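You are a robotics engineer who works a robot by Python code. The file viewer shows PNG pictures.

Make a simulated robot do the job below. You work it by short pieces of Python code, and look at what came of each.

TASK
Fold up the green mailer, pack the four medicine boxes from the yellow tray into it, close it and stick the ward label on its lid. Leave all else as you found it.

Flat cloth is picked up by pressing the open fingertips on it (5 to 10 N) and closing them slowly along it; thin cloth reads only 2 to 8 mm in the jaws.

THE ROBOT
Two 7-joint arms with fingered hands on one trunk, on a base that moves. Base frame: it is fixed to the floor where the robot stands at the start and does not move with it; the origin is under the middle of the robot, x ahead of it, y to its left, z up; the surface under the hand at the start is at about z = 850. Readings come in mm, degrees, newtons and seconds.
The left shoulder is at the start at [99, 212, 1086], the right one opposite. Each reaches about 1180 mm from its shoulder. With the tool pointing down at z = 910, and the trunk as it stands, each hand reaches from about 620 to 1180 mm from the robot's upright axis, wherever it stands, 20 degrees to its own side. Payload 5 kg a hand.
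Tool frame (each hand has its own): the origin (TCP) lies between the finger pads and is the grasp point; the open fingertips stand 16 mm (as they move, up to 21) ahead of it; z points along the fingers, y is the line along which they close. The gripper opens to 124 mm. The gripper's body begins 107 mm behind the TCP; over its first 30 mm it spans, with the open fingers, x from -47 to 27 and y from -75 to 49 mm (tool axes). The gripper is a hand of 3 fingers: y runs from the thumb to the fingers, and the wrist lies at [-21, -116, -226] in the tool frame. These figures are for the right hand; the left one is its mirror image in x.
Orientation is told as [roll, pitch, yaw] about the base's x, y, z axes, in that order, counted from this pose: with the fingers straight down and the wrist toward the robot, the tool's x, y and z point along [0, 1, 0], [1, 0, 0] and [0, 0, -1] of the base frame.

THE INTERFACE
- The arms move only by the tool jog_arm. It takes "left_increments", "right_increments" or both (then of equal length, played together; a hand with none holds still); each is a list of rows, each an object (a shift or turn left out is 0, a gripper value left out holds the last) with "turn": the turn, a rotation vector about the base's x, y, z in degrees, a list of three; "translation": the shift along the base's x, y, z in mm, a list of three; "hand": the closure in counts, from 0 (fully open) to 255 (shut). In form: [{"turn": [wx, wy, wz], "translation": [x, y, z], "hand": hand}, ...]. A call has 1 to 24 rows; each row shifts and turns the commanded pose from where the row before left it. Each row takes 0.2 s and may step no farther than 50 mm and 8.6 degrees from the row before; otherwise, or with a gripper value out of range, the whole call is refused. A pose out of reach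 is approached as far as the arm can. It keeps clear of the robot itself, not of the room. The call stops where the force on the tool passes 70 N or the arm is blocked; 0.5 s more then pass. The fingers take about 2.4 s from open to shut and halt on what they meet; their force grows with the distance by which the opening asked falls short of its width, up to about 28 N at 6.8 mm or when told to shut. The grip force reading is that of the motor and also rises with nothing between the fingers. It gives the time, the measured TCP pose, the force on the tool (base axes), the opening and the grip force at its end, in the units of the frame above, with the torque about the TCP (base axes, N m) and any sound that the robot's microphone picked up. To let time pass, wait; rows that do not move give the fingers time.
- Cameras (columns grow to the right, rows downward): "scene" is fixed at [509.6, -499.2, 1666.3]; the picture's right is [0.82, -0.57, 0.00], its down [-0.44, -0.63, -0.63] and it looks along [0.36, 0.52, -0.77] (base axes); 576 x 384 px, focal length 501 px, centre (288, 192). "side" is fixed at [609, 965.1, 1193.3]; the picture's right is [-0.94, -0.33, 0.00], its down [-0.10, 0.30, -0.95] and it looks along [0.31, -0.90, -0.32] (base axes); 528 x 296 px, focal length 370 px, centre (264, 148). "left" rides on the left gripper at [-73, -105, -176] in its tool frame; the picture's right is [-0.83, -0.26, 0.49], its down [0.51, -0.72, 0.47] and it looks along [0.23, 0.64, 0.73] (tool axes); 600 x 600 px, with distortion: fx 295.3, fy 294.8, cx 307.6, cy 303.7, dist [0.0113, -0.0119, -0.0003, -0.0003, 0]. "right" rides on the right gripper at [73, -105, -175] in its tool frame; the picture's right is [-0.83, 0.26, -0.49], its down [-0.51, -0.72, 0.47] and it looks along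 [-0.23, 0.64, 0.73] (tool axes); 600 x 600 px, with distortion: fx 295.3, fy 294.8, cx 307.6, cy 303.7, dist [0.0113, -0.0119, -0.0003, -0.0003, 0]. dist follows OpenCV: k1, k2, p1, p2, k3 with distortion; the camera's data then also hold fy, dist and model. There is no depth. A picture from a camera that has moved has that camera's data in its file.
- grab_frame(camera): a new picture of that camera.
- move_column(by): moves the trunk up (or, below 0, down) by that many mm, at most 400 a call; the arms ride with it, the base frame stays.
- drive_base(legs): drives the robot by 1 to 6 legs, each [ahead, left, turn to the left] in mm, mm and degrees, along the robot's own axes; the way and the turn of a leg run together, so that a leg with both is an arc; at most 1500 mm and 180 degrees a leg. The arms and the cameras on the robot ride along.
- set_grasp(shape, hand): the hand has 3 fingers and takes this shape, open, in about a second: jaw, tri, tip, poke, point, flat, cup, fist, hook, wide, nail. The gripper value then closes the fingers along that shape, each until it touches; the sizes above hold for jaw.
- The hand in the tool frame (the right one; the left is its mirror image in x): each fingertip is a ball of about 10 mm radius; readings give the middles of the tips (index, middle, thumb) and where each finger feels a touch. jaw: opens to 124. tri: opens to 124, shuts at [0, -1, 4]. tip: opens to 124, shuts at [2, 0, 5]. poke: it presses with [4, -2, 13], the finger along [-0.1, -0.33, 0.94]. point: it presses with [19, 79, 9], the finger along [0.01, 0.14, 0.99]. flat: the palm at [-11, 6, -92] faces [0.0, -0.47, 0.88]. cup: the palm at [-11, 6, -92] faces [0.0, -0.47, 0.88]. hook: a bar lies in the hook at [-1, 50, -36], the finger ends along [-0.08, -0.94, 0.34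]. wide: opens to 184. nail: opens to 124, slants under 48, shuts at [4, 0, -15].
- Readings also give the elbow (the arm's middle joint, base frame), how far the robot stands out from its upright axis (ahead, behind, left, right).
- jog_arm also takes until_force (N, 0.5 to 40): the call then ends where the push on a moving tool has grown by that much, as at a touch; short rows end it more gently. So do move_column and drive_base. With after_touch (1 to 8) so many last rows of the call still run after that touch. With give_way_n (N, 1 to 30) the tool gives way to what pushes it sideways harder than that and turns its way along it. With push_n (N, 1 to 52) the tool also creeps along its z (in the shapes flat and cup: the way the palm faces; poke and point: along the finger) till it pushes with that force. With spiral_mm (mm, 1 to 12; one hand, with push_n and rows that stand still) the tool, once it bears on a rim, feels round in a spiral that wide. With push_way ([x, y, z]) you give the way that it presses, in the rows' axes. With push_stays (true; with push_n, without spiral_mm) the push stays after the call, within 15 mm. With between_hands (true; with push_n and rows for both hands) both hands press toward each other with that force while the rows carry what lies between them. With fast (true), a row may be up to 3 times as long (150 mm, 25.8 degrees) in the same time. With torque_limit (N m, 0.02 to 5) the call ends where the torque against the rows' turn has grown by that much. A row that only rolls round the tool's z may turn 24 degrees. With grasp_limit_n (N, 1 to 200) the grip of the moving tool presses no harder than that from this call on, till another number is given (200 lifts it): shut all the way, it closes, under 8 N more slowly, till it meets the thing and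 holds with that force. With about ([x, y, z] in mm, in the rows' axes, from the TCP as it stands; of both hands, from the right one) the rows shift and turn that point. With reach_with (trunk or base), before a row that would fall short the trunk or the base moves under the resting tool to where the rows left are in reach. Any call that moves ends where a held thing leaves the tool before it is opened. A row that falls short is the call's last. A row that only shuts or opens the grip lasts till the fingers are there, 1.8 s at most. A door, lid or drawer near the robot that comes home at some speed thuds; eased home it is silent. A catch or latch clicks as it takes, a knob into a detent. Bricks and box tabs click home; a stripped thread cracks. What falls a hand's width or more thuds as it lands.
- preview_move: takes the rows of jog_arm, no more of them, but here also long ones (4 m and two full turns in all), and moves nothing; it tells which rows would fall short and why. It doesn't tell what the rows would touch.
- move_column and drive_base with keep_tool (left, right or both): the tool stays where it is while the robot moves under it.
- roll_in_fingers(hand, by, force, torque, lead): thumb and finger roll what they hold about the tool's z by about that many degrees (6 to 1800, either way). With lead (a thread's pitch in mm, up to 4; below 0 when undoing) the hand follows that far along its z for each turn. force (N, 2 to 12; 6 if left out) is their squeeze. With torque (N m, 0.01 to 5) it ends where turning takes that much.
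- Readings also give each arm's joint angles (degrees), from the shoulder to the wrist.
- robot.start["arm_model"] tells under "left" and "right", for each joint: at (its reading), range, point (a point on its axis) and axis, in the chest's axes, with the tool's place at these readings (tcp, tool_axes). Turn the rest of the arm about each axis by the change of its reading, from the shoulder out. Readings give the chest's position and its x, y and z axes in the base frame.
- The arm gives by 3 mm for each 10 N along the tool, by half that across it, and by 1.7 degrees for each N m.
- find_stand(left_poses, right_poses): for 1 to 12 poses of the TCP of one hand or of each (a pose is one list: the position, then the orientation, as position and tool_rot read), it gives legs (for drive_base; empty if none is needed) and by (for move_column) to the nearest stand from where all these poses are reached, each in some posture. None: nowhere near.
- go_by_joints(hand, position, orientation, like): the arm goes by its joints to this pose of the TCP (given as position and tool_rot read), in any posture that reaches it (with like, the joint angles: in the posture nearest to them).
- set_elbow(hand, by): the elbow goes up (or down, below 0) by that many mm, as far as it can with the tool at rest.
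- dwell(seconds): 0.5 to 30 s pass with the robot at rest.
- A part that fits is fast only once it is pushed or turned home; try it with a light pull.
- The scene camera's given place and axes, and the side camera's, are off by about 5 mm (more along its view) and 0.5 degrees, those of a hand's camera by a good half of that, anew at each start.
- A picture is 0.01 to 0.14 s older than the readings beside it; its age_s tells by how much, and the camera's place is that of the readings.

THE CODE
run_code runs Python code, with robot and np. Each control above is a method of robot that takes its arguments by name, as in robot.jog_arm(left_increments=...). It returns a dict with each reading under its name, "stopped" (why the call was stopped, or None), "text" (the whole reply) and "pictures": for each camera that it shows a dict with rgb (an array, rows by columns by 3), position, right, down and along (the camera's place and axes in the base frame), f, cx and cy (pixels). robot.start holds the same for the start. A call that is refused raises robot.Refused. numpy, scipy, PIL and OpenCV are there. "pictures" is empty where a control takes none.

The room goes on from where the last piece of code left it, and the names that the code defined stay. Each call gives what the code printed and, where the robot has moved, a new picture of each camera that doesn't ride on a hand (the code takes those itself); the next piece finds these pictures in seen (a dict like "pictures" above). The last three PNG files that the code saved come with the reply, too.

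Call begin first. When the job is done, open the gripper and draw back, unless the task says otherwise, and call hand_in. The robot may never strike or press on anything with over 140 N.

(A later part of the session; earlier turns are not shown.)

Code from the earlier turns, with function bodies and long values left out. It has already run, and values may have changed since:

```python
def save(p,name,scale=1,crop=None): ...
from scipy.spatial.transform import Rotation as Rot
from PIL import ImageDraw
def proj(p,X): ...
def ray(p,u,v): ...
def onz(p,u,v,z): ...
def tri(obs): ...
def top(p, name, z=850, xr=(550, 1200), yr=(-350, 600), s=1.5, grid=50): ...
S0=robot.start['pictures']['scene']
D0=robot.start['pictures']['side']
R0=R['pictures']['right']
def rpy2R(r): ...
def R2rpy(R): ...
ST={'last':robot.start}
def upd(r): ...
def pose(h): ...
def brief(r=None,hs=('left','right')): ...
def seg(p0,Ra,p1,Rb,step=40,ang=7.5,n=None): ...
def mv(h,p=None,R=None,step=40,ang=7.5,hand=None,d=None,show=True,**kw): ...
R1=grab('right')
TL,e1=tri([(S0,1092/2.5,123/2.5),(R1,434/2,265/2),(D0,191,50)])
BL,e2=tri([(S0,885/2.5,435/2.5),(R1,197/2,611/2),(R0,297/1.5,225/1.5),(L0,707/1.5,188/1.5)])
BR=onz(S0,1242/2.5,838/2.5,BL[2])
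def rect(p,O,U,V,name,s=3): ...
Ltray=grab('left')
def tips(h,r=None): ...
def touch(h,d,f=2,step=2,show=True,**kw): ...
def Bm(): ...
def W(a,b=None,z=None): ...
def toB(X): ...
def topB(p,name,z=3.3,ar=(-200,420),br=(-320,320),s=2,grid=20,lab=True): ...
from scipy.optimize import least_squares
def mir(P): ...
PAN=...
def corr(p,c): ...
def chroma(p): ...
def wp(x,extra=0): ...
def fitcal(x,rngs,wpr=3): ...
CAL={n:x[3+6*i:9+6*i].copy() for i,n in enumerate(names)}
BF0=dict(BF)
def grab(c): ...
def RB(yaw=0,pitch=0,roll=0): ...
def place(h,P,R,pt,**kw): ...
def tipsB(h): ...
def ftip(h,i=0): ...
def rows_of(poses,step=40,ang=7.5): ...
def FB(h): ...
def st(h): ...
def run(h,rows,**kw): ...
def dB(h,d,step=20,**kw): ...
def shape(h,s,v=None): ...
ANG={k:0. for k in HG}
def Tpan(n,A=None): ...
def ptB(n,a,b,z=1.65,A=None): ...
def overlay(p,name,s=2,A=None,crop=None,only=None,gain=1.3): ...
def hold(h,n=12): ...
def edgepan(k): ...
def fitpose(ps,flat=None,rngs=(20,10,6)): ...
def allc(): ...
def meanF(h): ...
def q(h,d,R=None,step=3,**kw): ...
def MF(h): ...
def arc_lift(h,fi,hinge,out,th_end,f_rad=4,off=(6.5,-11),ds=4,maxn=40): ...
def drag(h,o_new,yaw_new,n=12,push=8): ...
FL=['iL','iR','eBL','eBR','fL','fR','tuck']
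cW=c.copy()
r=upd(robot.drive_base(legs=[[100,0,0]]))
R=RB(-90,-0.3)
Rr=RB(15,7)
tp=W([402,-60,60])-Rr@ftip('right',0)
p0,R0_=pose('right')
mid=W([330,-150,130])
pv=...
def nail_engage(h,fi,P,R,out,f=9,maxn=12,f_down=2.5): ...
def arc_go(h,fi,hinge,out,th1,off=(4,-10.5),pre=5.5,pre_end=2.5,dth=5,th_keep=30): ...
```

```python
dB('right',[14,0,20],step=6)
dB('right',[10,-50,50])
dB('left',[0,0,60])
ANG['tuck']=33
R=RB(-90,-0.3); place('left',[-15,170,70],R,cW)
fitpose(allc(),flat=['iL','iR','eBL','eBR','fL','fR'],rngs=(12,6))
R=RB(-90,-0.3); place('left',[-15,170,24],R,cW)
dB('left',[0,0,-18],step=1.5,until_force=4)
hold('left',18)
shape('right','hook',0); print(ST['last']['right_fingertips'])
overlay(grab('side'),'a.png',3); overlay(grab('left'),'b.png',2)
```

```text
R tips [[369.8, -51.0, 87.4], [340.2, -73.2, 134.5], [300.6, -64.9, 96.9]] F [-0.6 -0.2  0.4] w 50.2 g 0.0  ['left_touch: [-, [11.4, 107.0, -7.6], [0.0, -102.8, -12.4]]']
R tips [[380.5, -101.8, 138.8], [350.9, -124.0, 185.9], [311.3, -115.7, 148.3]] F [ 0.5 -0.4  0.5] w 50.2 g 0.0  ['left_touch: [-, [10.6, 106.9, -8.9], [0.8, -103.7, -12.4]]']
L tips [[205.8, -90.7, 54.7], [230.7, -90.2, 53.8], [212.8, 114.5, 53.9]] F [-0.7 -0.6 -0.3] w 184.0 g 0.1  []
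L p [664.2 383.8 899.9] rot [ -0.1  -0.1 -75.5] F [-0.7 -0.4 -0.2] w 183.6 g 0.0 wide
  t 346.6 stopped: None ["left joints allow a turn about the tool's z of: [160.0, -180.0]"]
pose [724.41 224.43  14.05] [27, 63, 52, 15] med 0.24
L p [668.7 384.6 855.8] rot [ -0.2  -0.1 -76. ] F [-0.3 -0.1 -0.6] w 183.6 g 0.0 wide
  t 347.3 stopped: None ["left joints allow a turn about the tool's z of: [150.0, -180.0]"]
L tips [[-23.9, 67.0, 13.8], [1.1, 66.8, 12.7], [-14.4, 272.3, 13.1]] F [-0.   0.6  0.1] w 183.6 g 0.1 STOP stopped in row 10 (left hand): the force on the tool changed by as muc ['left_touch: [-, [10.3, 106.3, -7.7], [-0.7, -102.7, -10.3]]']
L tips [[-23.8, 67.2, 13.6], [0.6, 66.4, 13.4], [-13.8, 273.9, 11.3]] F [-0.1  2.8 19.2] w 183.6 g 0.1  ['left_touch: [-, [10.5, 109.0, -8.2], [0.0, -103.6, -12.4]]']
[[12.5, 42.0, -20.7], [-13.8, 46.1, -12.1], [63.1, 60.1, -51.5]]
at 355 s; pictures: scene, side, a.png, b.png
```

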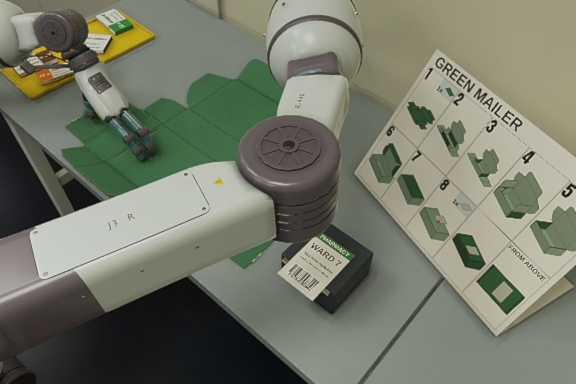

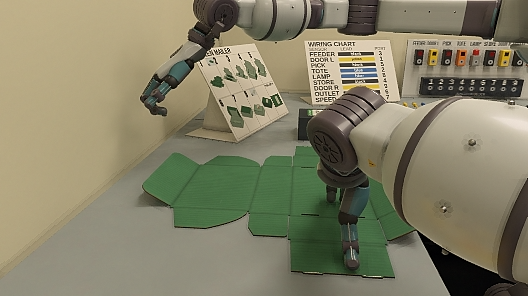

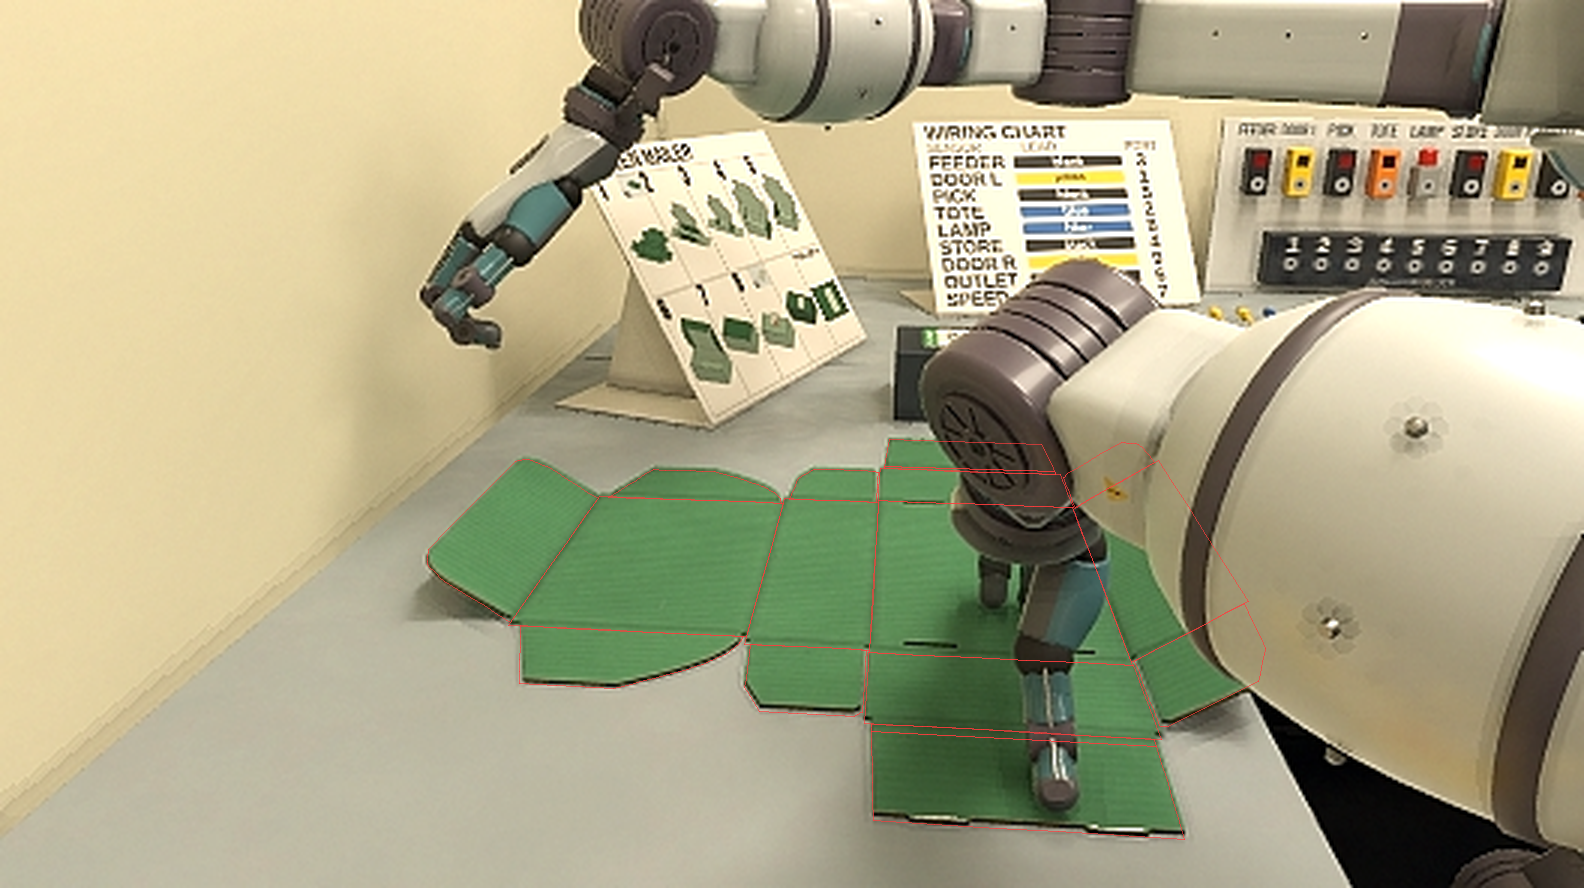

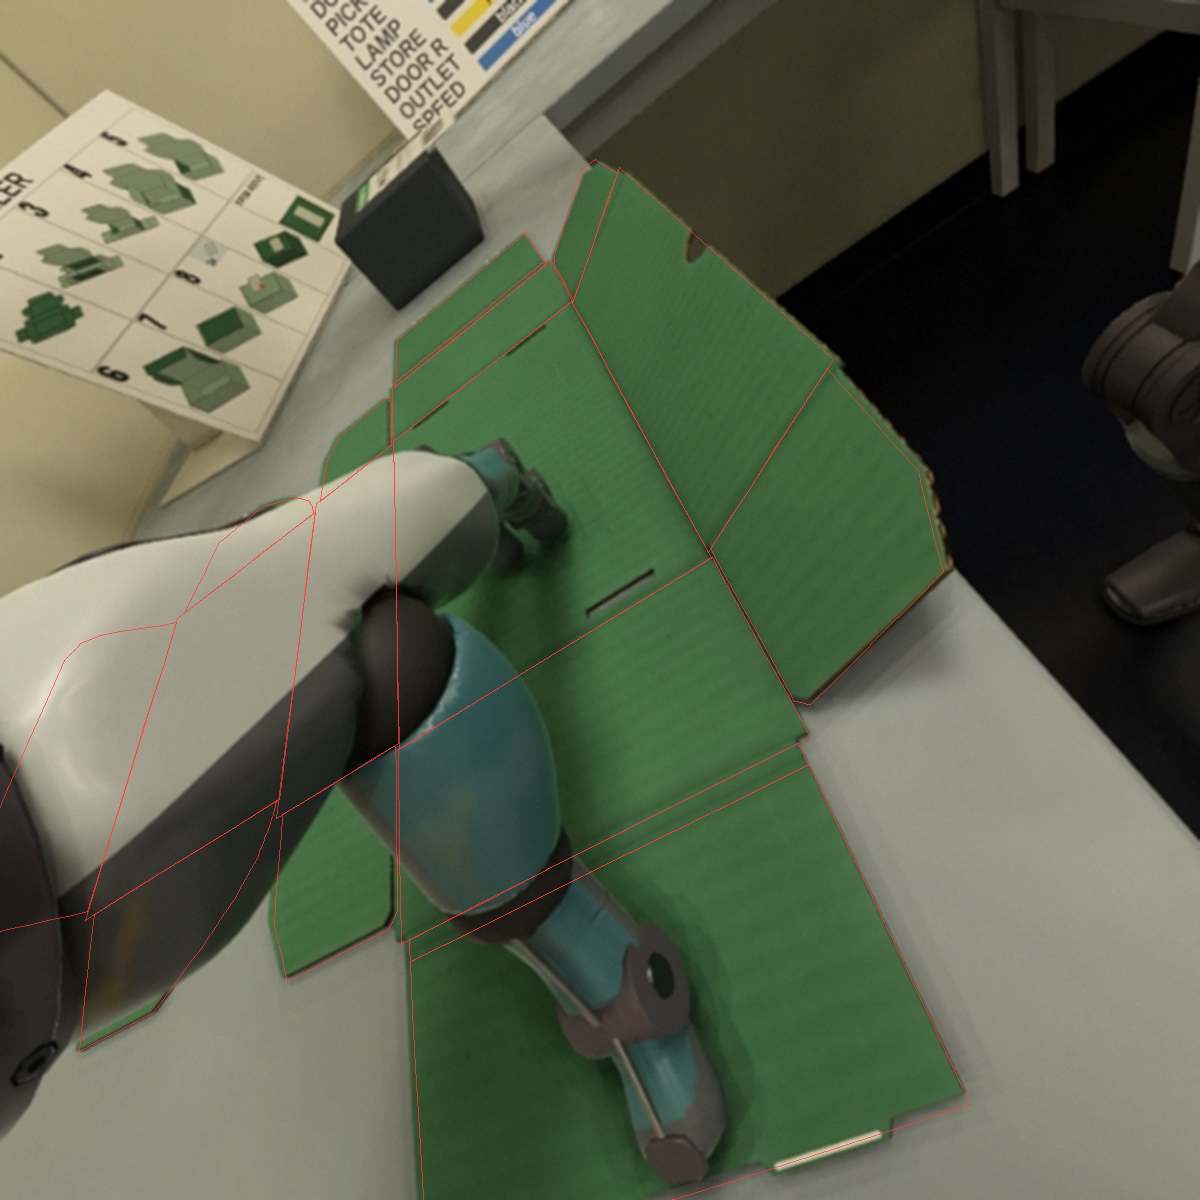

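```python
print(ST['last']['left_elbow'],ST['last']['right_elbow'])
shape('right','jaw',0); f=np.array(ST['last']['right_fingertips']); print(f); fR=(f[0]+f[1])/2
def chain_pt(tb,s=48,dl=None,b=-40,tk=33):
    ramp=min(1,tb/18.)
    A=dict(ANG); A['back']=tb; A['lid']=ANG['lid']+(15*ramp if dl is None else dl); A['tuck']=tk+3*ramp
    return ptB('tuck',314+s,b,-9.5,A)
def PB(P,R,pt): return (W(P)-R@np.array(pt,float),R)
path=[pose('right'),PB([400,-40,70],RB(10,28),fR),PB([400,-40,16],RB(10,28),fR),PB([362,-40,16],RB(10,28),fR)]
arc=[PB(chain_pt(tb),RB(10+tb*0.25,28-tb*0.12),fR) for tb in [0,3,6,9,12,15,18,24,30,36,42,48,54,60,66,72,78]]
print(np.round([chain_pt(t) for t in (0,18,45,78,110)]))
rows=rows_of(path+arc[::4],step=500,ang=100); print(robot.preview_move(right_increments=rows)['text'])
```

```text
[278.3, 730.1, 1048.1] [737.3, -193.6, 1212.2]
[[  8.8  71.1   3.3]
 [-15.2  72.4   4.9]
 [  0.  -72.2   1.9]]
[[360. -40.  18.]
 [313. -40. 152.]
 [219. -40. 241.]
 [ 66. -40. 279.]
 [-79. -40. 229.]]
every row is in reach
right fingertips at the last pose, as now bent (base frame): [[791.0, 209.0, 1128.0], [807.0, 192.0, 1127.0], [698.0, 109.0, 1176.0]]
at 356 s; pictures: scene, side
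```

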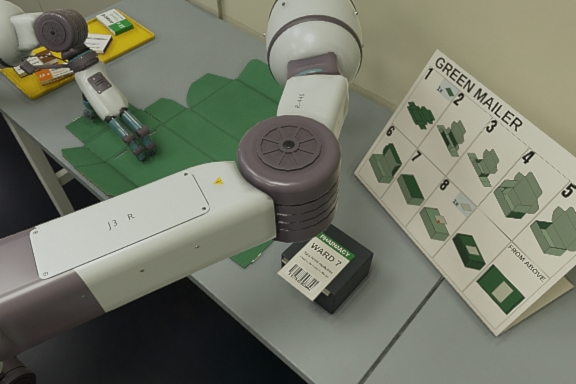

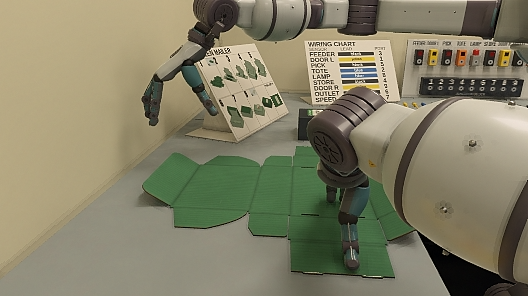

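```python
mv('right',*path[1],step=20,ang=5); mv('right',*path[2],step=10,until_force=4); st('right')
mv('right',*path[3],step=5,until_force=4); st('right')
r=run('right',rows_of([pose('right')]+arc[:8],step=15)+[{}]*3); st('right'); print(MF('right'))
ANG['back']=24; ANG['lid']=15; ANG['tuck']=36
overlay(grab('side'),'a.png',3); ANG['lid']=0
```

```text
R p [1065.6  260.6  956.5] rot [ 0.1 27.9 24.1] F [-0.3 -0.1  0.4] w 119.9 g 0.1 jaw
  t 357.6 stopped: None ["right joints allow a turn about the tool's z of: [50.0, -30.0]"]
R p [1064.4  259.8  903. ] rot [-0.3 28.1 23.8] F [-0.5  0.1  0.1] w 119.9 g 0.1 jaw
  t 360.2 stopped: None ["right joints allow a turn about the tool's z of: [50.0, -30.0]"]
R tips [[397.2, -29.2, 16.6], [401.7, -52.8, 14.6], [274.8, -59.2, 85.3]] F [-0.5  0.2  0.1] w 119.9 g 0.1  ['left_touch: [-, [10.7, 106.2, -8.5], [0.3, -102.4, -11.3]]']
R p [1043.7  254.2  902.7] rot [-0.1 27.8 23.9] F [ 1.6 -0.3  0.6] w 119.0 g 0.1 jaw
  t 362.1 stopped: stopped in row 7 (right hand): the force on the tool changed by as much as was asked; the commanded pose now lies on the row's line, as far along as the tool got ["right joints allow a turn about the tool's z of: [60.0, -40.0]", "stopped in row 7 (right hand): the force on the tool changed by as much as was asked; the commanded pose now lies on the row's line, as far along as the tool got"]
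R tips [[374.9, -29.9, 16.6], [380.4, -53.0, 14.6], [253.2, -59.7, 84.7]] F [ 1.5 -0.7  0.6] w 119.0 g 0.1 STOP stopped in row 7 (right hand): the force on the tool changed by as muc ['left_touch: [-, [11.6, 106.2, -7.9], [0.0, -104.1, -12.8]]', 'right_touch: [[11.9, 52.8, -15.5], -, -]']
R tips [[283.6, -31.9, 179.1], [298.9, -51.7, 175.0], [170.7, -73.1, 239.4]] F [1.9 0.3 0.5] w 115.6 g 0.0  ['left_touch: [-, [11.2, 106.0, -8.7], [0.3, -102.4, -11.3]]', 'right_touch: [[11.3, 54.2, 8.9], -, -]']
[ 1.65896321  0.12100029 -0.12      ]
at 367 s; pictures: scene, side, a.png
```

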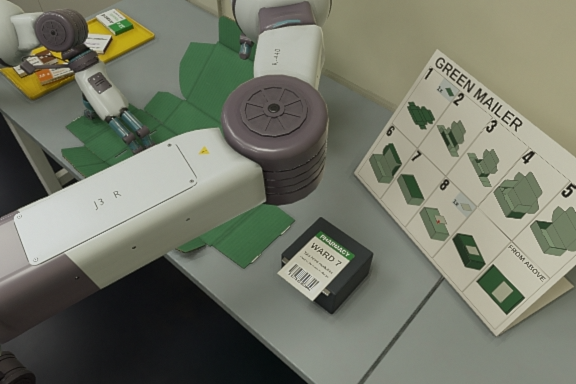

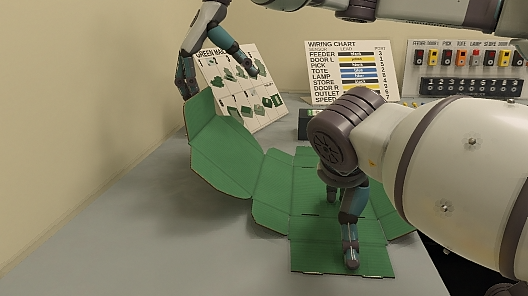

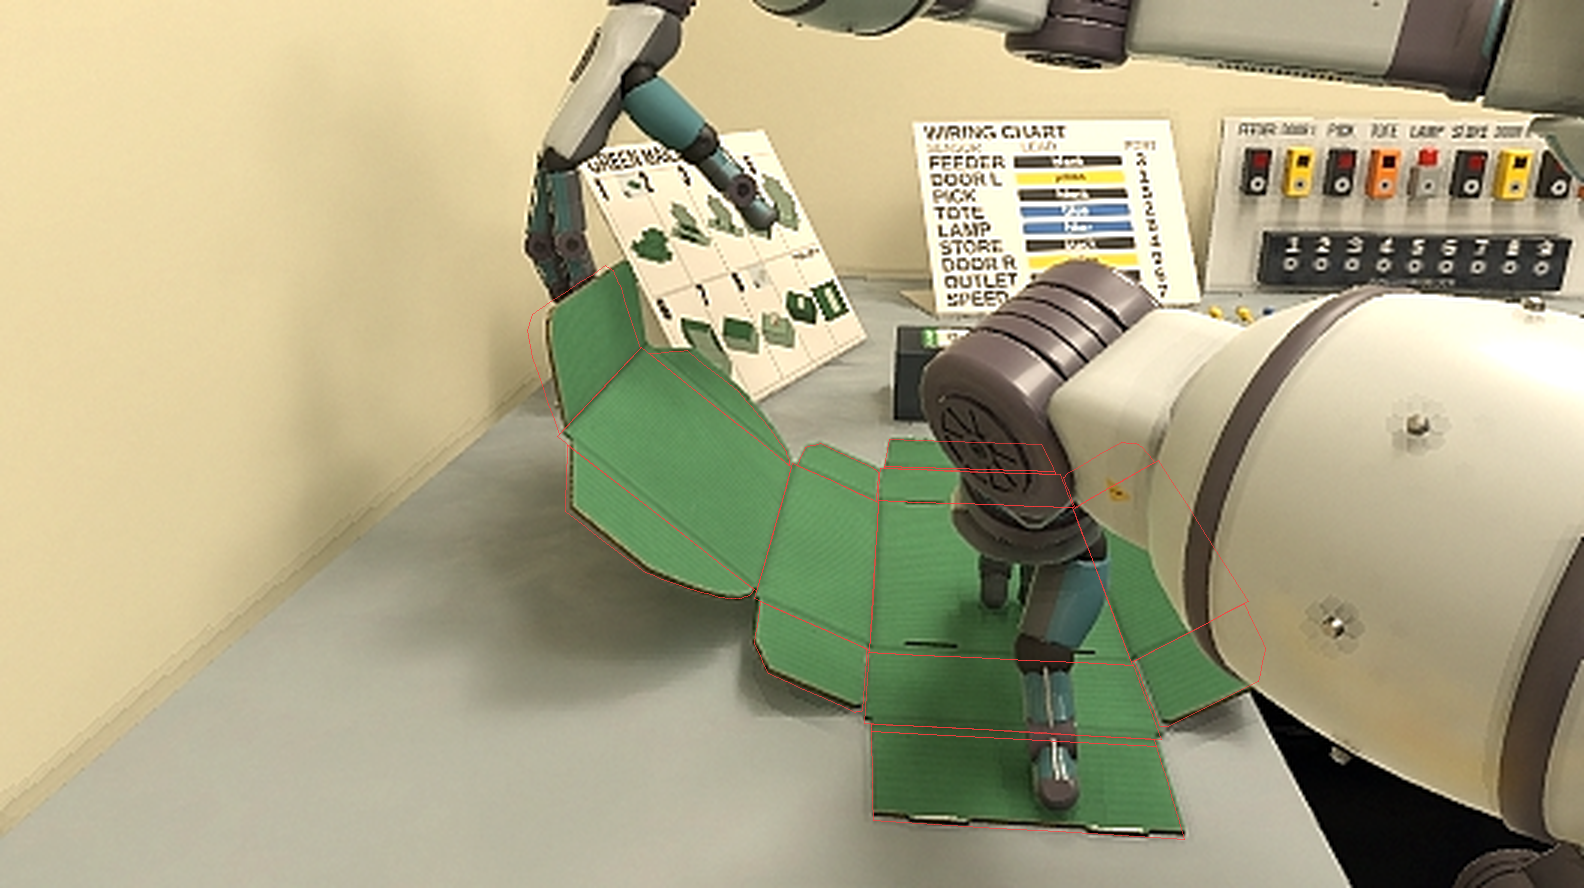

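```python
r=run('right',rows_of(arc[7:12],step=15)+[{}]*3); st('right'); print(MF('right'))
ANG['back']=48; ANG['lid']=15; ANG['tuck']=40
overlay(grab('side'),'a.png',2.5)
r=run('right',rows_of(arc[11:],step=15)+[{}]*3); st('right'); print(MF('right'))
ANG['back']=78
overlay(grab('side'),'b.png',2.5); ANG['lid']=0
print(ST['last']['right_elbow'])
```

```text
R tips [[191.5, -34.0, 250.4], [211.3, -50.9, 247.6], [83.2, -86.7, 305.3]] F [ 1.9 -0.3  1.1] w 115.2 g 0.1  ['left_touch: [-, [11.3, 106.8, -7.9], [-0.3, -103.2, -10.9]]', 'right_touch: [[11.3, 54.4, 12.7], -, -]']
[ 1.08409551 -0.24028509  0.21      ]
R tips [[51.6, -34.5, 279.2], [73.2, -49.1, 276.2], [-52.1, -103.0, 325.3]] F [-0.3 -0.3  1. ] w 114.6 g 0.0  ['left_touch: [-, [10.8, 106.3, -8.1], [-0.7, -103.3, -11.2]]', 'right_touch: [[11.3, 59.2, 12.8], -, -]']
[ 0.75667399 -0.23053087  0.95      ]
[691.8, -305.3, 1290.8]
at 377 s; pictures: scene, side, a.png, b.png
```

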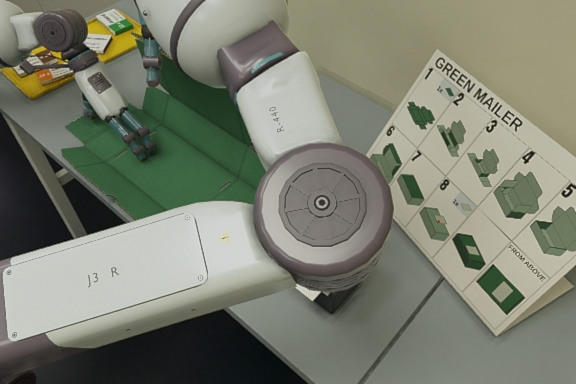

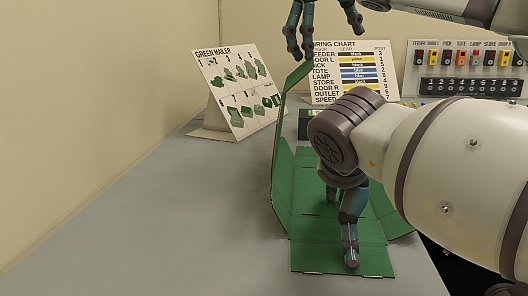

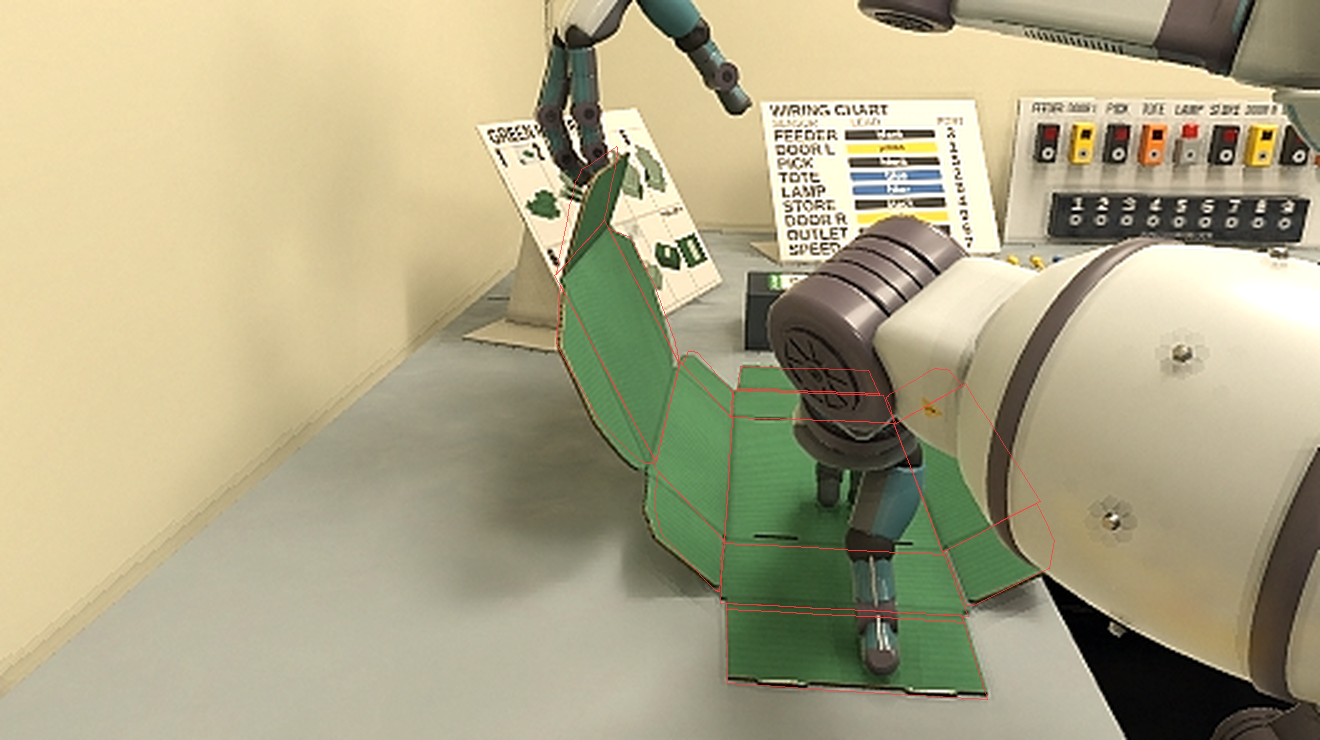

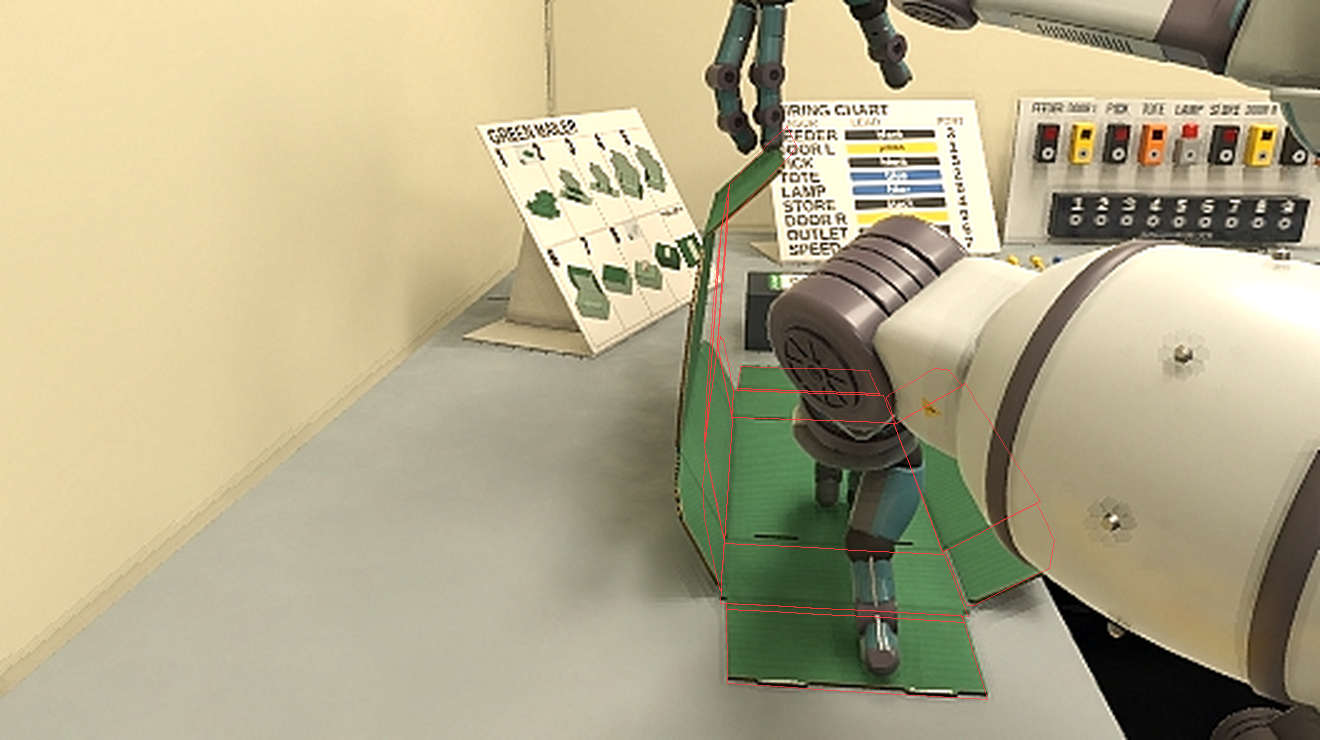

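```python
r=run('right',rows_of(arc[::-1][:6],step=25)); st('right')
dB('right',[30,0,70])
def fitang(obs,keys):
    "obs: list of (pic,u,v,panel,a,b)"
    def res(y):
        A=dict(ANG); A.update(dict(zip(keys,y)))
        return np.concatenate([proj(p,W(ptB(n,a,b,1.65,A)))[0]-[u,v] for p,u,v,n,a,b in obs])
    s=least_squares(res,[ANG[k] for k in keys]); ANG.update(dict(zip(keys,s.x))); print({k:round(ANG[k],1) for k in keys},np.round(s.fun,1))
ANG['back']=45; ANG['lid']=10; ANG['tuck']=36
D=grab('side'); overlay(D,'a.png',3)
```

```text
R tips [[190.2, -32.6, 249.6], [210.3, -48.6, 246.4], [82.7, -85.2, 304.9]] F [-0.5 -0.2  0.3] w 114.8 g 0.1  ['left_touch: [-, [11.2, 107.5, -7.4], [0.8, -103.2, -11.7]]', 'right_touch: [[12.1, 52.3, 11.8], -, -]']
R tips [[232.4, -27.2, 319.2], [242.2, -49.3, 318.6], [114.6, -85.9, 376.8]] F [ 0.9 -0.2  0. ] w 116.6 g 0.1  ['left_touch: [-, [11.0, 106.2, -7.7], [0.5, -104.0, -11.8]]']
at 385 s; pictures: scene, side, a.png
```

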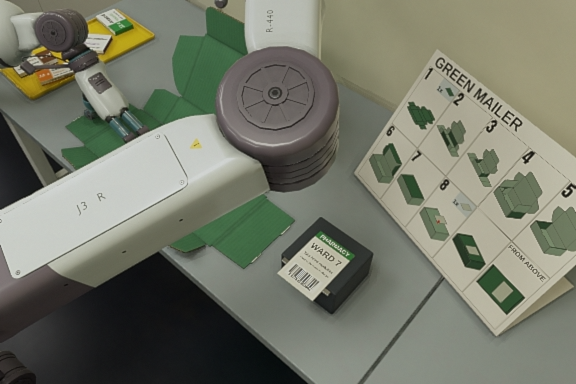

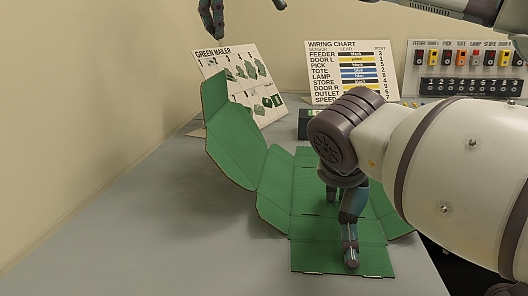

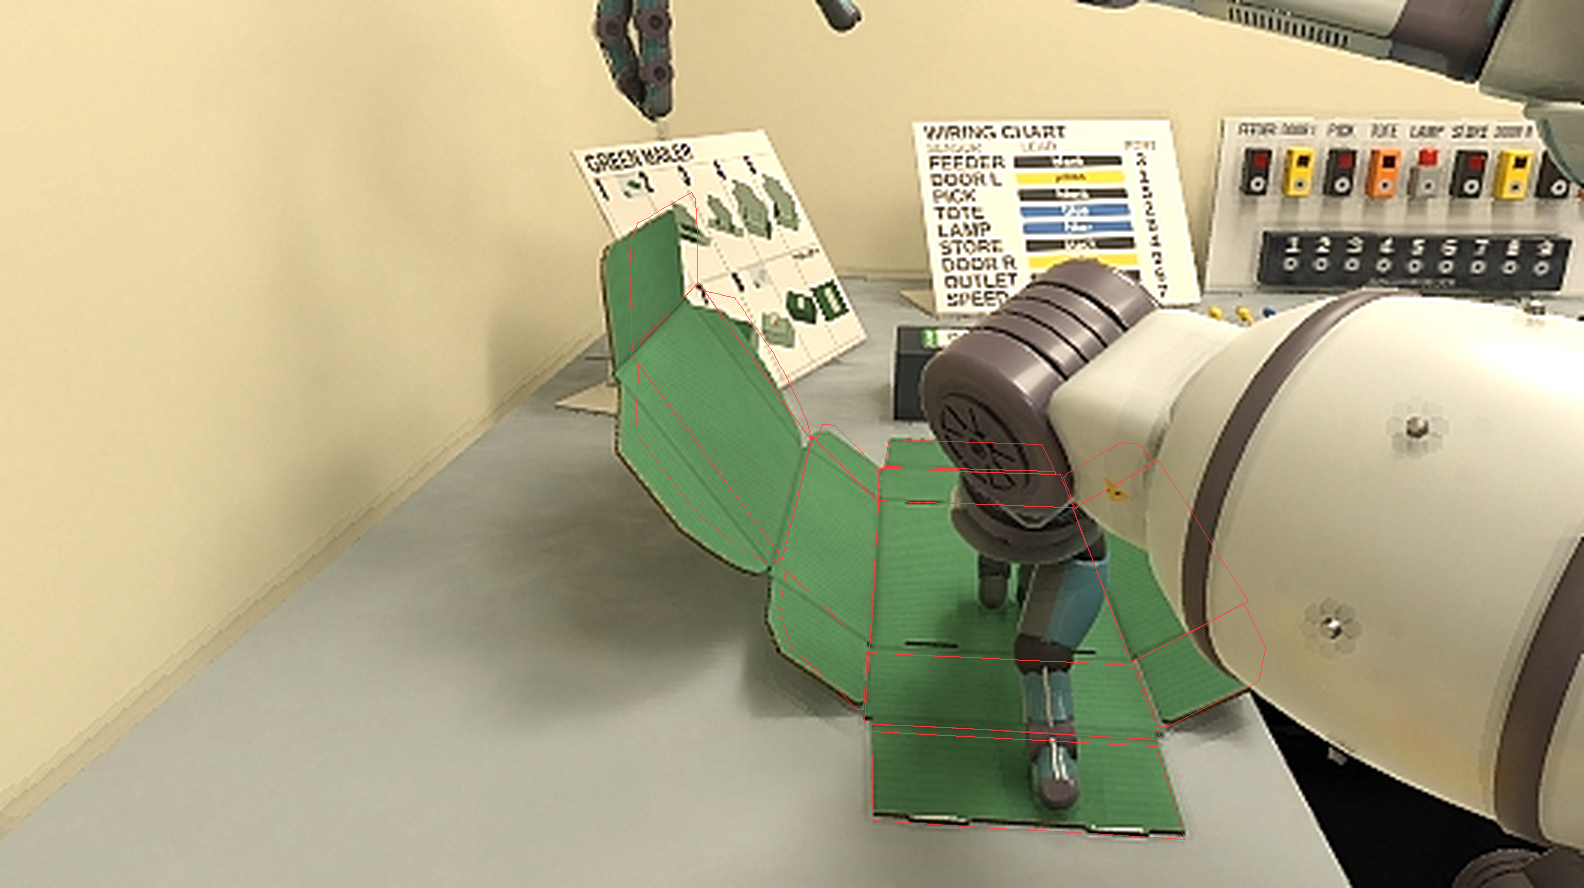

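```python
def px(u,v,s): return (u/s-0.5,v/s-0.5)
fitang([(D,*px(770,570,3),'back',158,120),(D,*px(617,448,3),'fL',283,184),(D,*px(619,378,3),'lid',314,114.5),(D,*px(610,243,3),'tuck',386,88),(D,*px(672,208,3),'tuck',386,-88),(D,*px(686,299,3),'lid',314,-114.5)],['back','lid','tuck'])
Dc=corr(D0,CAL['side']); p0=np.array([721.6,642.3,1040.4]); Rt=rpy2R([0,0,0])
def ontool(u,v,xt):
    d=Rt.T@ray(Dc,u/1.6+130,v/1.6); o=Rt.T@(Dc['position']-p0); return np.round(o+d*(xt-o[0])/d[0])
for n,u,v,xt in [('mcp',137,143,14),('pip',75,217,26),('dip',82,272,26),('tip',98,298,16),('ipip',135,217,0),('idip',122,262,0),('tbase',283,120,0),('tmcp',308,208,0),('tip_',320,280,12),('ttip',338,318,0),('palm top mid',230,45,10),('palm bottom',255,112,10),('flange',365,20,21)]:
    print(n,ontool(u,v,xt))
print('nail'); 
for n,u,v,xt in [('mcp',770-637,145,14),('pip',773-637,246,26),('dip',835-637,249,26),('tip',858-637,210,13)]: print(n,ontool(u,v,xt))
print('poke')
for n,u,v,xt in [('tmcp',945-637,675-474,0),('tip',884-637,718-474,0),('idip',835-637,752-474,5)]: print(n,ontool(u,v,xt))
```

```text
{'back': np.float64(37.0), 'lid': np.float64(16.3), 'tuck': np.float64(33.5)} [-0.   1.3  0.2  0.7 -1.9 -2.2  0.5 -0.2 -0.6 -0.2 -0.3 -1. ]
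mcp [ 14.  44. -96.]
pip [ 26.  81. -52.]
dip [ 26.  79. -17.]
tip [16. 75.  4.]
ipip [  0.  54. -47.]
idip [  0.  65. -16.]
tbase [   0.  -37. -111.]
tmcp [  0. -53. -63.]
tip_ [ 12. -64. -27.]
ttip [  0. -74.   1.]
palm top mid [  10.  -10. -149.]
palm bottom [  10.  -24. -116.]
flange [  21.  -78. -161.]
nail
mcp [ 14.  46. -95.]
pip [ 26.  41. -39.]
dip [ 26.   3. -41.]
tip [ 13.  -6. -61.]
poke
tmcp [  0. -53. -67.]
tip [  0. -18. -38.]
idip [  5.  11. -14.]
at 385 s; pictures: none, as the robot has not moved
```

```python
def _chain(base,tip,Ls,sgn,ratio):
    base=np.array(base,float);tip=np.array(tip,float); d=tip-base; D_=np.linalg.norm(d)
    def fk(k):
        a=np.cumsum([0,k,k*ratio]); return np.cumsum(np.stack([np.array(Ls)*np.cos(a),np.array(Ls)*np.sin(a)],1),0)
    ks=np.linspace(0,2.0,80); k=ks[np.argmin([abs(np.linalg.norm(fk(k)[-1])-D_) for k in ks])]; P=fk(k)
    e=P[-1]/np.linalg.norm(P[-1]); n2=np.array([-e[1],e[0]]); e3=d/D_; n3=np.cross([1,0,0],e3)*sgn; n3/=np.linalg.norm(n3)
    s=D_/np.linalg.norm(P[-1])
    return [base]+[base+s*(p@e)*e3+(p@n2)*n3 for p in P]
def handmodel(h,ft=None):
    ft=np.array(ST['last'][h+'_fingertips'] if ft is None else ft,float).copy(); m=1 if h=='left' else -1; ft[:,0]*=m
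    S=[]
    def cap(n,a,b,ra,rb=None):
        a=np.array(a,float);b=np.array(b,float); k=max(2,int(np.linalg.norm(b-a)/8)+1)
        for f in np.linspace(0,1,k): S.append((n,*(a+f*(b-a)),ra+f*((rb or ra)-ra)))
    for i,(n,x0) in enumerate((('idx',-8),('mid',14))):
        P=_chain((x0,44,-96),ft[i],[55,34,22],1,0.75)
        cap(n+'1',P[0],P[1],12,13);cap(n+'2',P[1],P[2],12.5,12);cap(n+'3',P[2],P[3],11,9.5)
    P=_chain((0,-37,-111),ft[2],[50,38,29],-1,1.6)
    cap('th1',P[0],P[1],19,16);cap('th2',P[1],P[2],14,14);cap('th3',P[2],P[3],13,10.5)
    cap('palm',(-8,40,-99),(5,-45,-140),15,22);cap('palm',(16,40,-99),(22,-45,-140),15,22);cap('palm',(5,-5,-128),(15,-5,-128),24)
    w=np.array([21,-116,-226.]);ax=np.array([0,.6,.8])
    cap('flange',w+ax*40,w+ax*72,42); cap('wrist',w,w+ax,72); cap('cam',(-76,-112,-183),(-76,-112,-184),24); cap('stalk',(-70,-105,-180),w+ax*70,9)
    N=np.array([s[0] for s in S]);A=np.array([s[1:] for s in S]); A[:,0]*=m
    return N,A
def polydist(Q,poly):
    # Q: n x 3 in panel coords (z from mid plane)
    P=np.array(poly,float); d=np.full(len(Q),1e9); ins=np.zeros(len(Q),bool)
    for a,b in zip(P,np.roll(P,-1,0)):
        e=b-a; t=np.clip((Q[:,:2]-a)@e/(e@e),0,1); d=np.minimum(d,np.linalg.norm(Q[:,:2]-a-t[:,None]*e,axis=1))
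        with np.errstate(divide='ignore',invalid='ignore'):
            ins^=((a[1]>Q[:,1])!=(b[1]>Q[:,1]))&(Q[:,0]<a[0]+(Q[:,1]-a[1])*e[0]/e[1])
    d[ins]=0; return np.hypot(d,Q[:,2])
CARD=(BL,BR-BL,TL-BL)
wallP=BF0['o']+Rot.from_euler('z',BF0['yaw'],degrees=True).apply([402,0,0]); wallN=Rot.from_euler('z',13.2,degrees=True).apply([1,0,0])
def boxdist(X,c,yaw,half):
    Q=np.abs((X-c)@Rot.from_euler('z',yaw,degrees=True).as_matrix())-half; return np.linalg.norm(np.maximum(Q,0),axis=1)+np.minimum(Q.max(1),0)
OBST={}
def spheres(h,ps=None,hm=None):
    N,A=hm or handmodel(h); p,R=ps or pose(h); return N,p+A[:,:3]@R.T,A[:,3]
def clear(h,ps=None,A=None,hm=None,other=None,lim=15,skip=()):
    N,X,r=spheres(h,ps,hm); out={}
    def add(k,d):
        for g in set(N[d<lim]):
            if (g,k) not in skip: out[(str(g),k)]=round(float(d[N==g].min()),0)
    XB=toB(X)
    for n,P in PAN.items():
        R,t=Tpan(n,A); add(n,polydist((XB-t)@R-[0,0,1.65],P)-r-1.65)
    add('table',X[:,2]-850-r); add('wall',-(X-wallP)@wallN-r)
    o,U,V=CARD; eu=U/np.linalg.norm(U); ev=V-(V@eu)*eu; lv=np.linalg.norm(ev); ev/=lv
    add('card',polydist((X-o)@np.stack([eu,ev,np.cross(eu,ev)],1),[(0,0),(np.linalg.norm(U),0),(np.linalg.norm(U),lv),(0,lv)])-r-10)
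    for k,(c_,yw,hf) in OBST.items(): add(k,boxdist(X,np.array(c_),yw,np.array(hf))-r)
    if other is not None:
        N2,X2,r2=other; add('other',(np.linalg.norm(X[:,None]-X2[None],axis=2)-r2[None]).min(1)-r)
    return out
def drawhand(im,p,h,s):
    N,X,r=spheres(h); dr=ImageDraw.Draw(im,'RGBA')
    for X_,r_ in zip(X,r):
        u=(proj(p,X_)[0]+.5)*s; rr=r_*p['f']/((X_-p['position'])@p['along'])*s
        if rr>0 and abs(u).max()<4000: dr.ellipse([u[0]-rr,u[1]-rr,u[0]+rr,u[1]+rr],outline=(255,255,0,90))
S=grab('scene'); im=overlay(S,None,2.5); drawhand(im,S,'left',2.5); im.save('a.png')
# dispenser and label
R1c=corr(R1,CAL['right']); R0c=corr(R0,CAL['right']); S0c=corr(S0,CAL['scene'])
for nm,o in [('BLtop',[(R1c,*px(178,795,2)),(R0c,*px(313,292,1.5)),(S0c,*px(801,543,2.5))]),('BRtop',[(R1c,*px(427,846,2)),(R0c,*px(432,346,1.5)),(S0c,*px(933,636,2.5))]),
   ('FLtop',[(R1c,*px(34,1078,2)),(R0c,*px(274,378,1.5)),(S0c,*px(703,641,2.5))]),
   ('labBL',[(R1c,*px(205,856,2)),(R0c,*px(329,318,1.5)),(S0c,*px(800,576,2.5))]),('labBR',[(R1c,*px(380,884,2)),(R0c,*px(410,354,1.5)),(S0c,*px(887,638,2.5))]),
   ('labFL',[(R0c,*px(293,418,1.5)),(S0c,*px(693,684,2.5))]),('labFR',[(R0c,*px(391,453,1.5)),(S0c,*px(783,753,2.5))])]:
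    X,e=tri(o); print(nm,np.round(X,1),np.round(toB(X)),e)
```

```text
BLtop [875.4 -96.4 924. ] [  69. -348.   74.] [array([-0.7, -0.9]), array([0.9, 1. ]), array([-0.3, -0.2])]
BRtop [ 902.  -211.8  925.6] [  66. -466.   76.] [array([-0. , -0.6]), array([0.4, 1.4]), array([-0.2, -0.9])]
FLtop [ 772.2 -119.7  918.3] [ -37. -345.   68.] [array([-2.3, -0.5]), array([1.9, 2.5]), array([-0.1, -1.3])]
labBL [ 853.9 -122.1  928.2] [  42. -368.   78.] [array([-0.9, -1.8]), array([1.2, 0.8]), array([-0.5,  0.3])]
labBR [ 872.6 -196.7  927.7] [  42. -444.   78.] [array([-0.1, -1.1]), array([0.5, 0.8]), array([-0.4, -0.1])]
labFL [ 745.6 -146.9  922.9] [ -70. -365.   73.] [array([0.3, 1.3]), array([ 0.1, -0.9])]
labFR [ 764.6 -222.7  922. ] [ -69. -444.   72.] [array([0.1, 0.7]), array([ 0.1, -0.5])]
at 387 s; pictures: a.png
```

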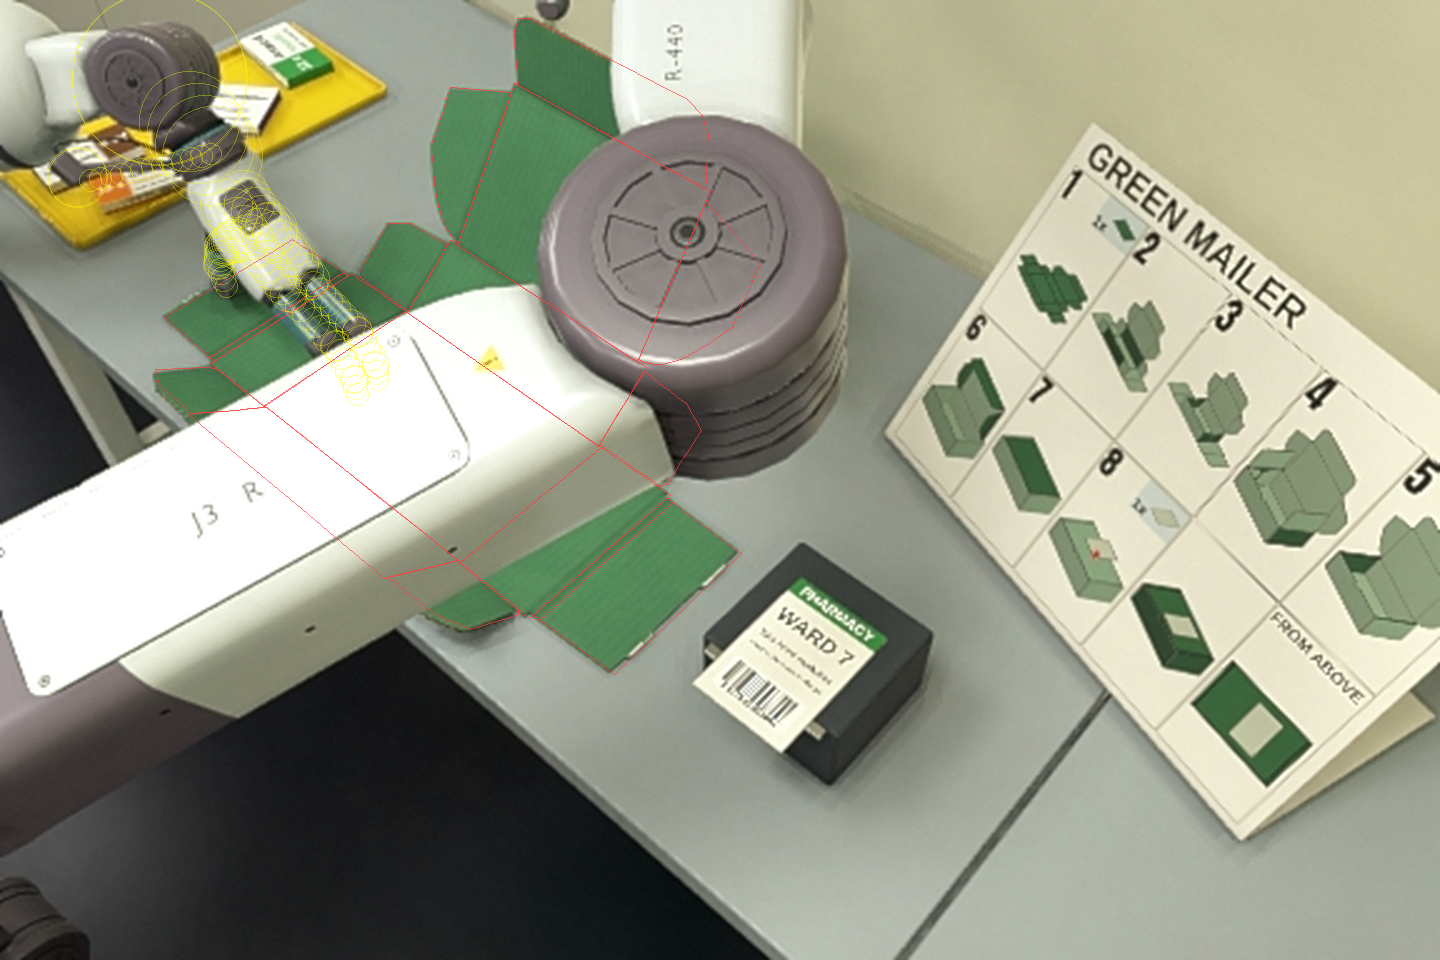

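```python
OBST['disp']=([822,-165,889],13.2,[74,62,40])
Lt=corr(Ltray,CAL['left'])
tc=[onz(Lt,*px(u,v,2),862) for u,v in [(765,595),(1196,1040),(862,1205)]]; print(np.round(tc),np.round(toB(tc)))
hmR=handmodel('right')
def rest(**k): A=dict(ANG); A.update(k); return A
def sideR(psi,roll,tx): return RB(0,psi,roll)@Rot.from_euler('x',tx,degrees=True).as_matrix()
def touch_shift(h,p,R,hm,A,pan,groups):
    "shift along the panel normal so the given groups just touch the panel's outer (lower) side"
    Rp,t=Tpan(pan,A); N,X,r=spheres(h,(p,R),hm); Q=(toB(X)-t)@Rp; m=np.isin(N,groups)
    dz=-(Q[m,2]+r[m]).max(); return p+Bm()@Rp[:,2]*dz
for tx in (-20,0,20):
  for tb,psi in [(37,30),(60,15),(80,0),(100,-10),(117,-20)]:
    A=rest(back=tb,lid=16+min(8,(tb-37)/2)); R=sideR(psi,75,tx)
    p,_=PB(ptB('lid',158+48,-100,-10,A),R,fR); p=touch_shift('right',p,R,hmR,A,'lid',['idx3','mid3'])
    print(tx,tb,np.round(toB(p+R@[-21,-116,-226])),clear('right',(p,R),A,hmR,lim=8))
```

```text
[[910. 690. 862.]
 [551. 620. 862.]
 [530. 809. 862.]] [[293. 407.  12.]
 [-73. 426.  12.]
 [-47. 614.  12.]]
-20 37 [ -26. -251.  224.] {('mid2', 'lid'): 4.0, ('idx2', 'lid'): -1.0, ('mid3', 'lid'): 5.0, ('idx3', 'lid'): 0.0, ('mid3', 'fR'): 3.0, ('idx3', 'fR'): 0.0, ('mid2', 'fR'): -14.0, ('idx2', 'fR'): -13.0, ('idx1', 'fR'): -12.0, ('mid1', 'fR'): -14.0}
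-20 60 [-102. -251.  203.] {('mid2', 'lid'): 2.0, ('idx2', 'lid'): 3.0, ('mid3', 'lid'): 1.0, ('idx3', 'lid'): 4.0, ('mid3', 'fR'): 0.0, ('idx3', 'fR'): 4.0, ('mid2', 'fR'): -13.0, ('idx2', 'fR'): -11.0, ('idx1', 'fR'): -12.0, ('mid1', 'fR'): -14.0}
-20 80 [-159. -251.  151.] {('mid2', 'lid'): 2.0, ('idx2', 'lid'): 5.0, ('mid3', 'lid'): 1.0, ('idx3', 'lid'): 6.0, ('mid3', 'fR'): -0.0, ('idx3', 'fR'): 5.0, ('mid2', 'fR'): -14.0, ('idx2', 'fR'): -8.0, ('idx1', 'fR'): -14.0, ('mid1', 'fR'): -14.0}
-20 100 [-203. -251.  105.] {('mid2', 'lid'): 2.0, ('mid3', 'lid'): 0.0, ('mid3', 'fR'): -0.0, ('mid2', 'fR'): -12.0, ('idx2', 'fR'): -2.0, ('idx1', 'fR'): -14.0, ('mid1', 'fR'): -12.0}
-20 117 [-230. -251.   48.] {('mid2', 'lid'): 2.0, ('mid3', 'lid'): 0.0, ('palm', 'eFR'): 5.0, ('flange', 'eFR'): 6.0, ('palm', 'fR'): 5.0, ('mid3', 'fR'): 0.0, ('mid2', 'fR'): -10.0, ('idx2', 'fR'): 2.0, ('idx1', 'fR'): -13.0, ('mid1', 'fR'): -13.0, ('wrist', 'table'): -24.0}
0 37 [  40. -327.  210.] {('mid2', 'lid'): 8.0, ('idx2', 'lid'): 3.0, ('mid3', 'lid'): 4.0, ('idx3', 'lid'): 0.0, ('mid3', 'fR'): 5.0, ('idx3', 'fR'): 4.0, ('mid2', 'fR'): 1.0, ('idx2', 'fR'): -1.0, ('idx1', 'fR'): -12.0, ('mid1', 'fR'): -12.0}
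0 60 [ -34. -327.  206.] {('mid2', 'lid'): 6.0, ('idx2', 'lid'): 8.0, ('mid3', 'lid'): -0.0, ('idx3', 'lid'): 3.0, ('palm', 'fR'): 2.0, ('mid3', 'fR'): 3.0, ('idx3', 'fR'): 7.0, ('mid2', 'fR'): 1.0, ('idx2', 'fR'): 5.0, ('idx1', 'fR'): -14.0, ('mid1', 'fR'): -13.0}
0 80 [ -93. -327.  171.] {('mid2', 'lid'): 6.0, ('mid3', 'lid'): -0.0, ('idx3', 'lid'): 5.0, ('palm', 'fR'): -1.0, ('mid3', 'fR'): 3.0, ('mid2', 'fR'): 3.0, ('idx1', 'fR'): -11.0, ('mid1', 'fR'): -11.0}
0 100 [-140. -327.  136.] {('mid2', 'lid'): 7.0, ('mid3', 'lid'): 0.0, ('palm', 'fR'): -4.0, ('mid3', 'fR'): 3.0, ('mid2', 'fR'): 5.0, ('idx1', 'fR'): -5.0, ('mid1', 'fR'): -9.0}
0 117 [-174. -327.   90.] {('mid2', 'lid'): 7.0, ('mid3', 'lid'): -0.0, ('palm', 'fR'): -1.0, ('mid3', 'fR'): 3.0, ('mid2', 'fR'): 5.0, ('idx1', 'fR'): 2.0, ('mid1', 'fR'): -6.0}
20 37 [ 124. -375.  176.] {('mid3', 'lid'): 4.0, ('idx3', 'lid'): 0.0, ('palm', 'fR'): 5.0, ('idx1', 'fR'): 6.0, ('idx3', 'fR'): 8.0}
20 60 [  56. -375.  195.] {('mid3', 'lid'): 0.0, ('idx3', 'lid'): 3.0, ('mid3', 'fR'): 5.0}
20 80 [  -3. -375.  184.] {('mid3', 'lid'): -0.0, ('idx3', 'lid'): 5.0, ('mid3', 'fR'): 5.0}
20 100 [ -54. -375.  165.] {('mid3', 'lid'): -0.0, ('mid3', 'fR'): 5.0}
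20 117 [ -94. -375.  134.] {('mid3', 'lid'): 0.0, ('mid3', 'fR'): 5.0, ('wrist', 'disp'): -14.0, ('flange', 'disp'): 7.0}
at 387 s; pictures: none, as the robot has not moved
```

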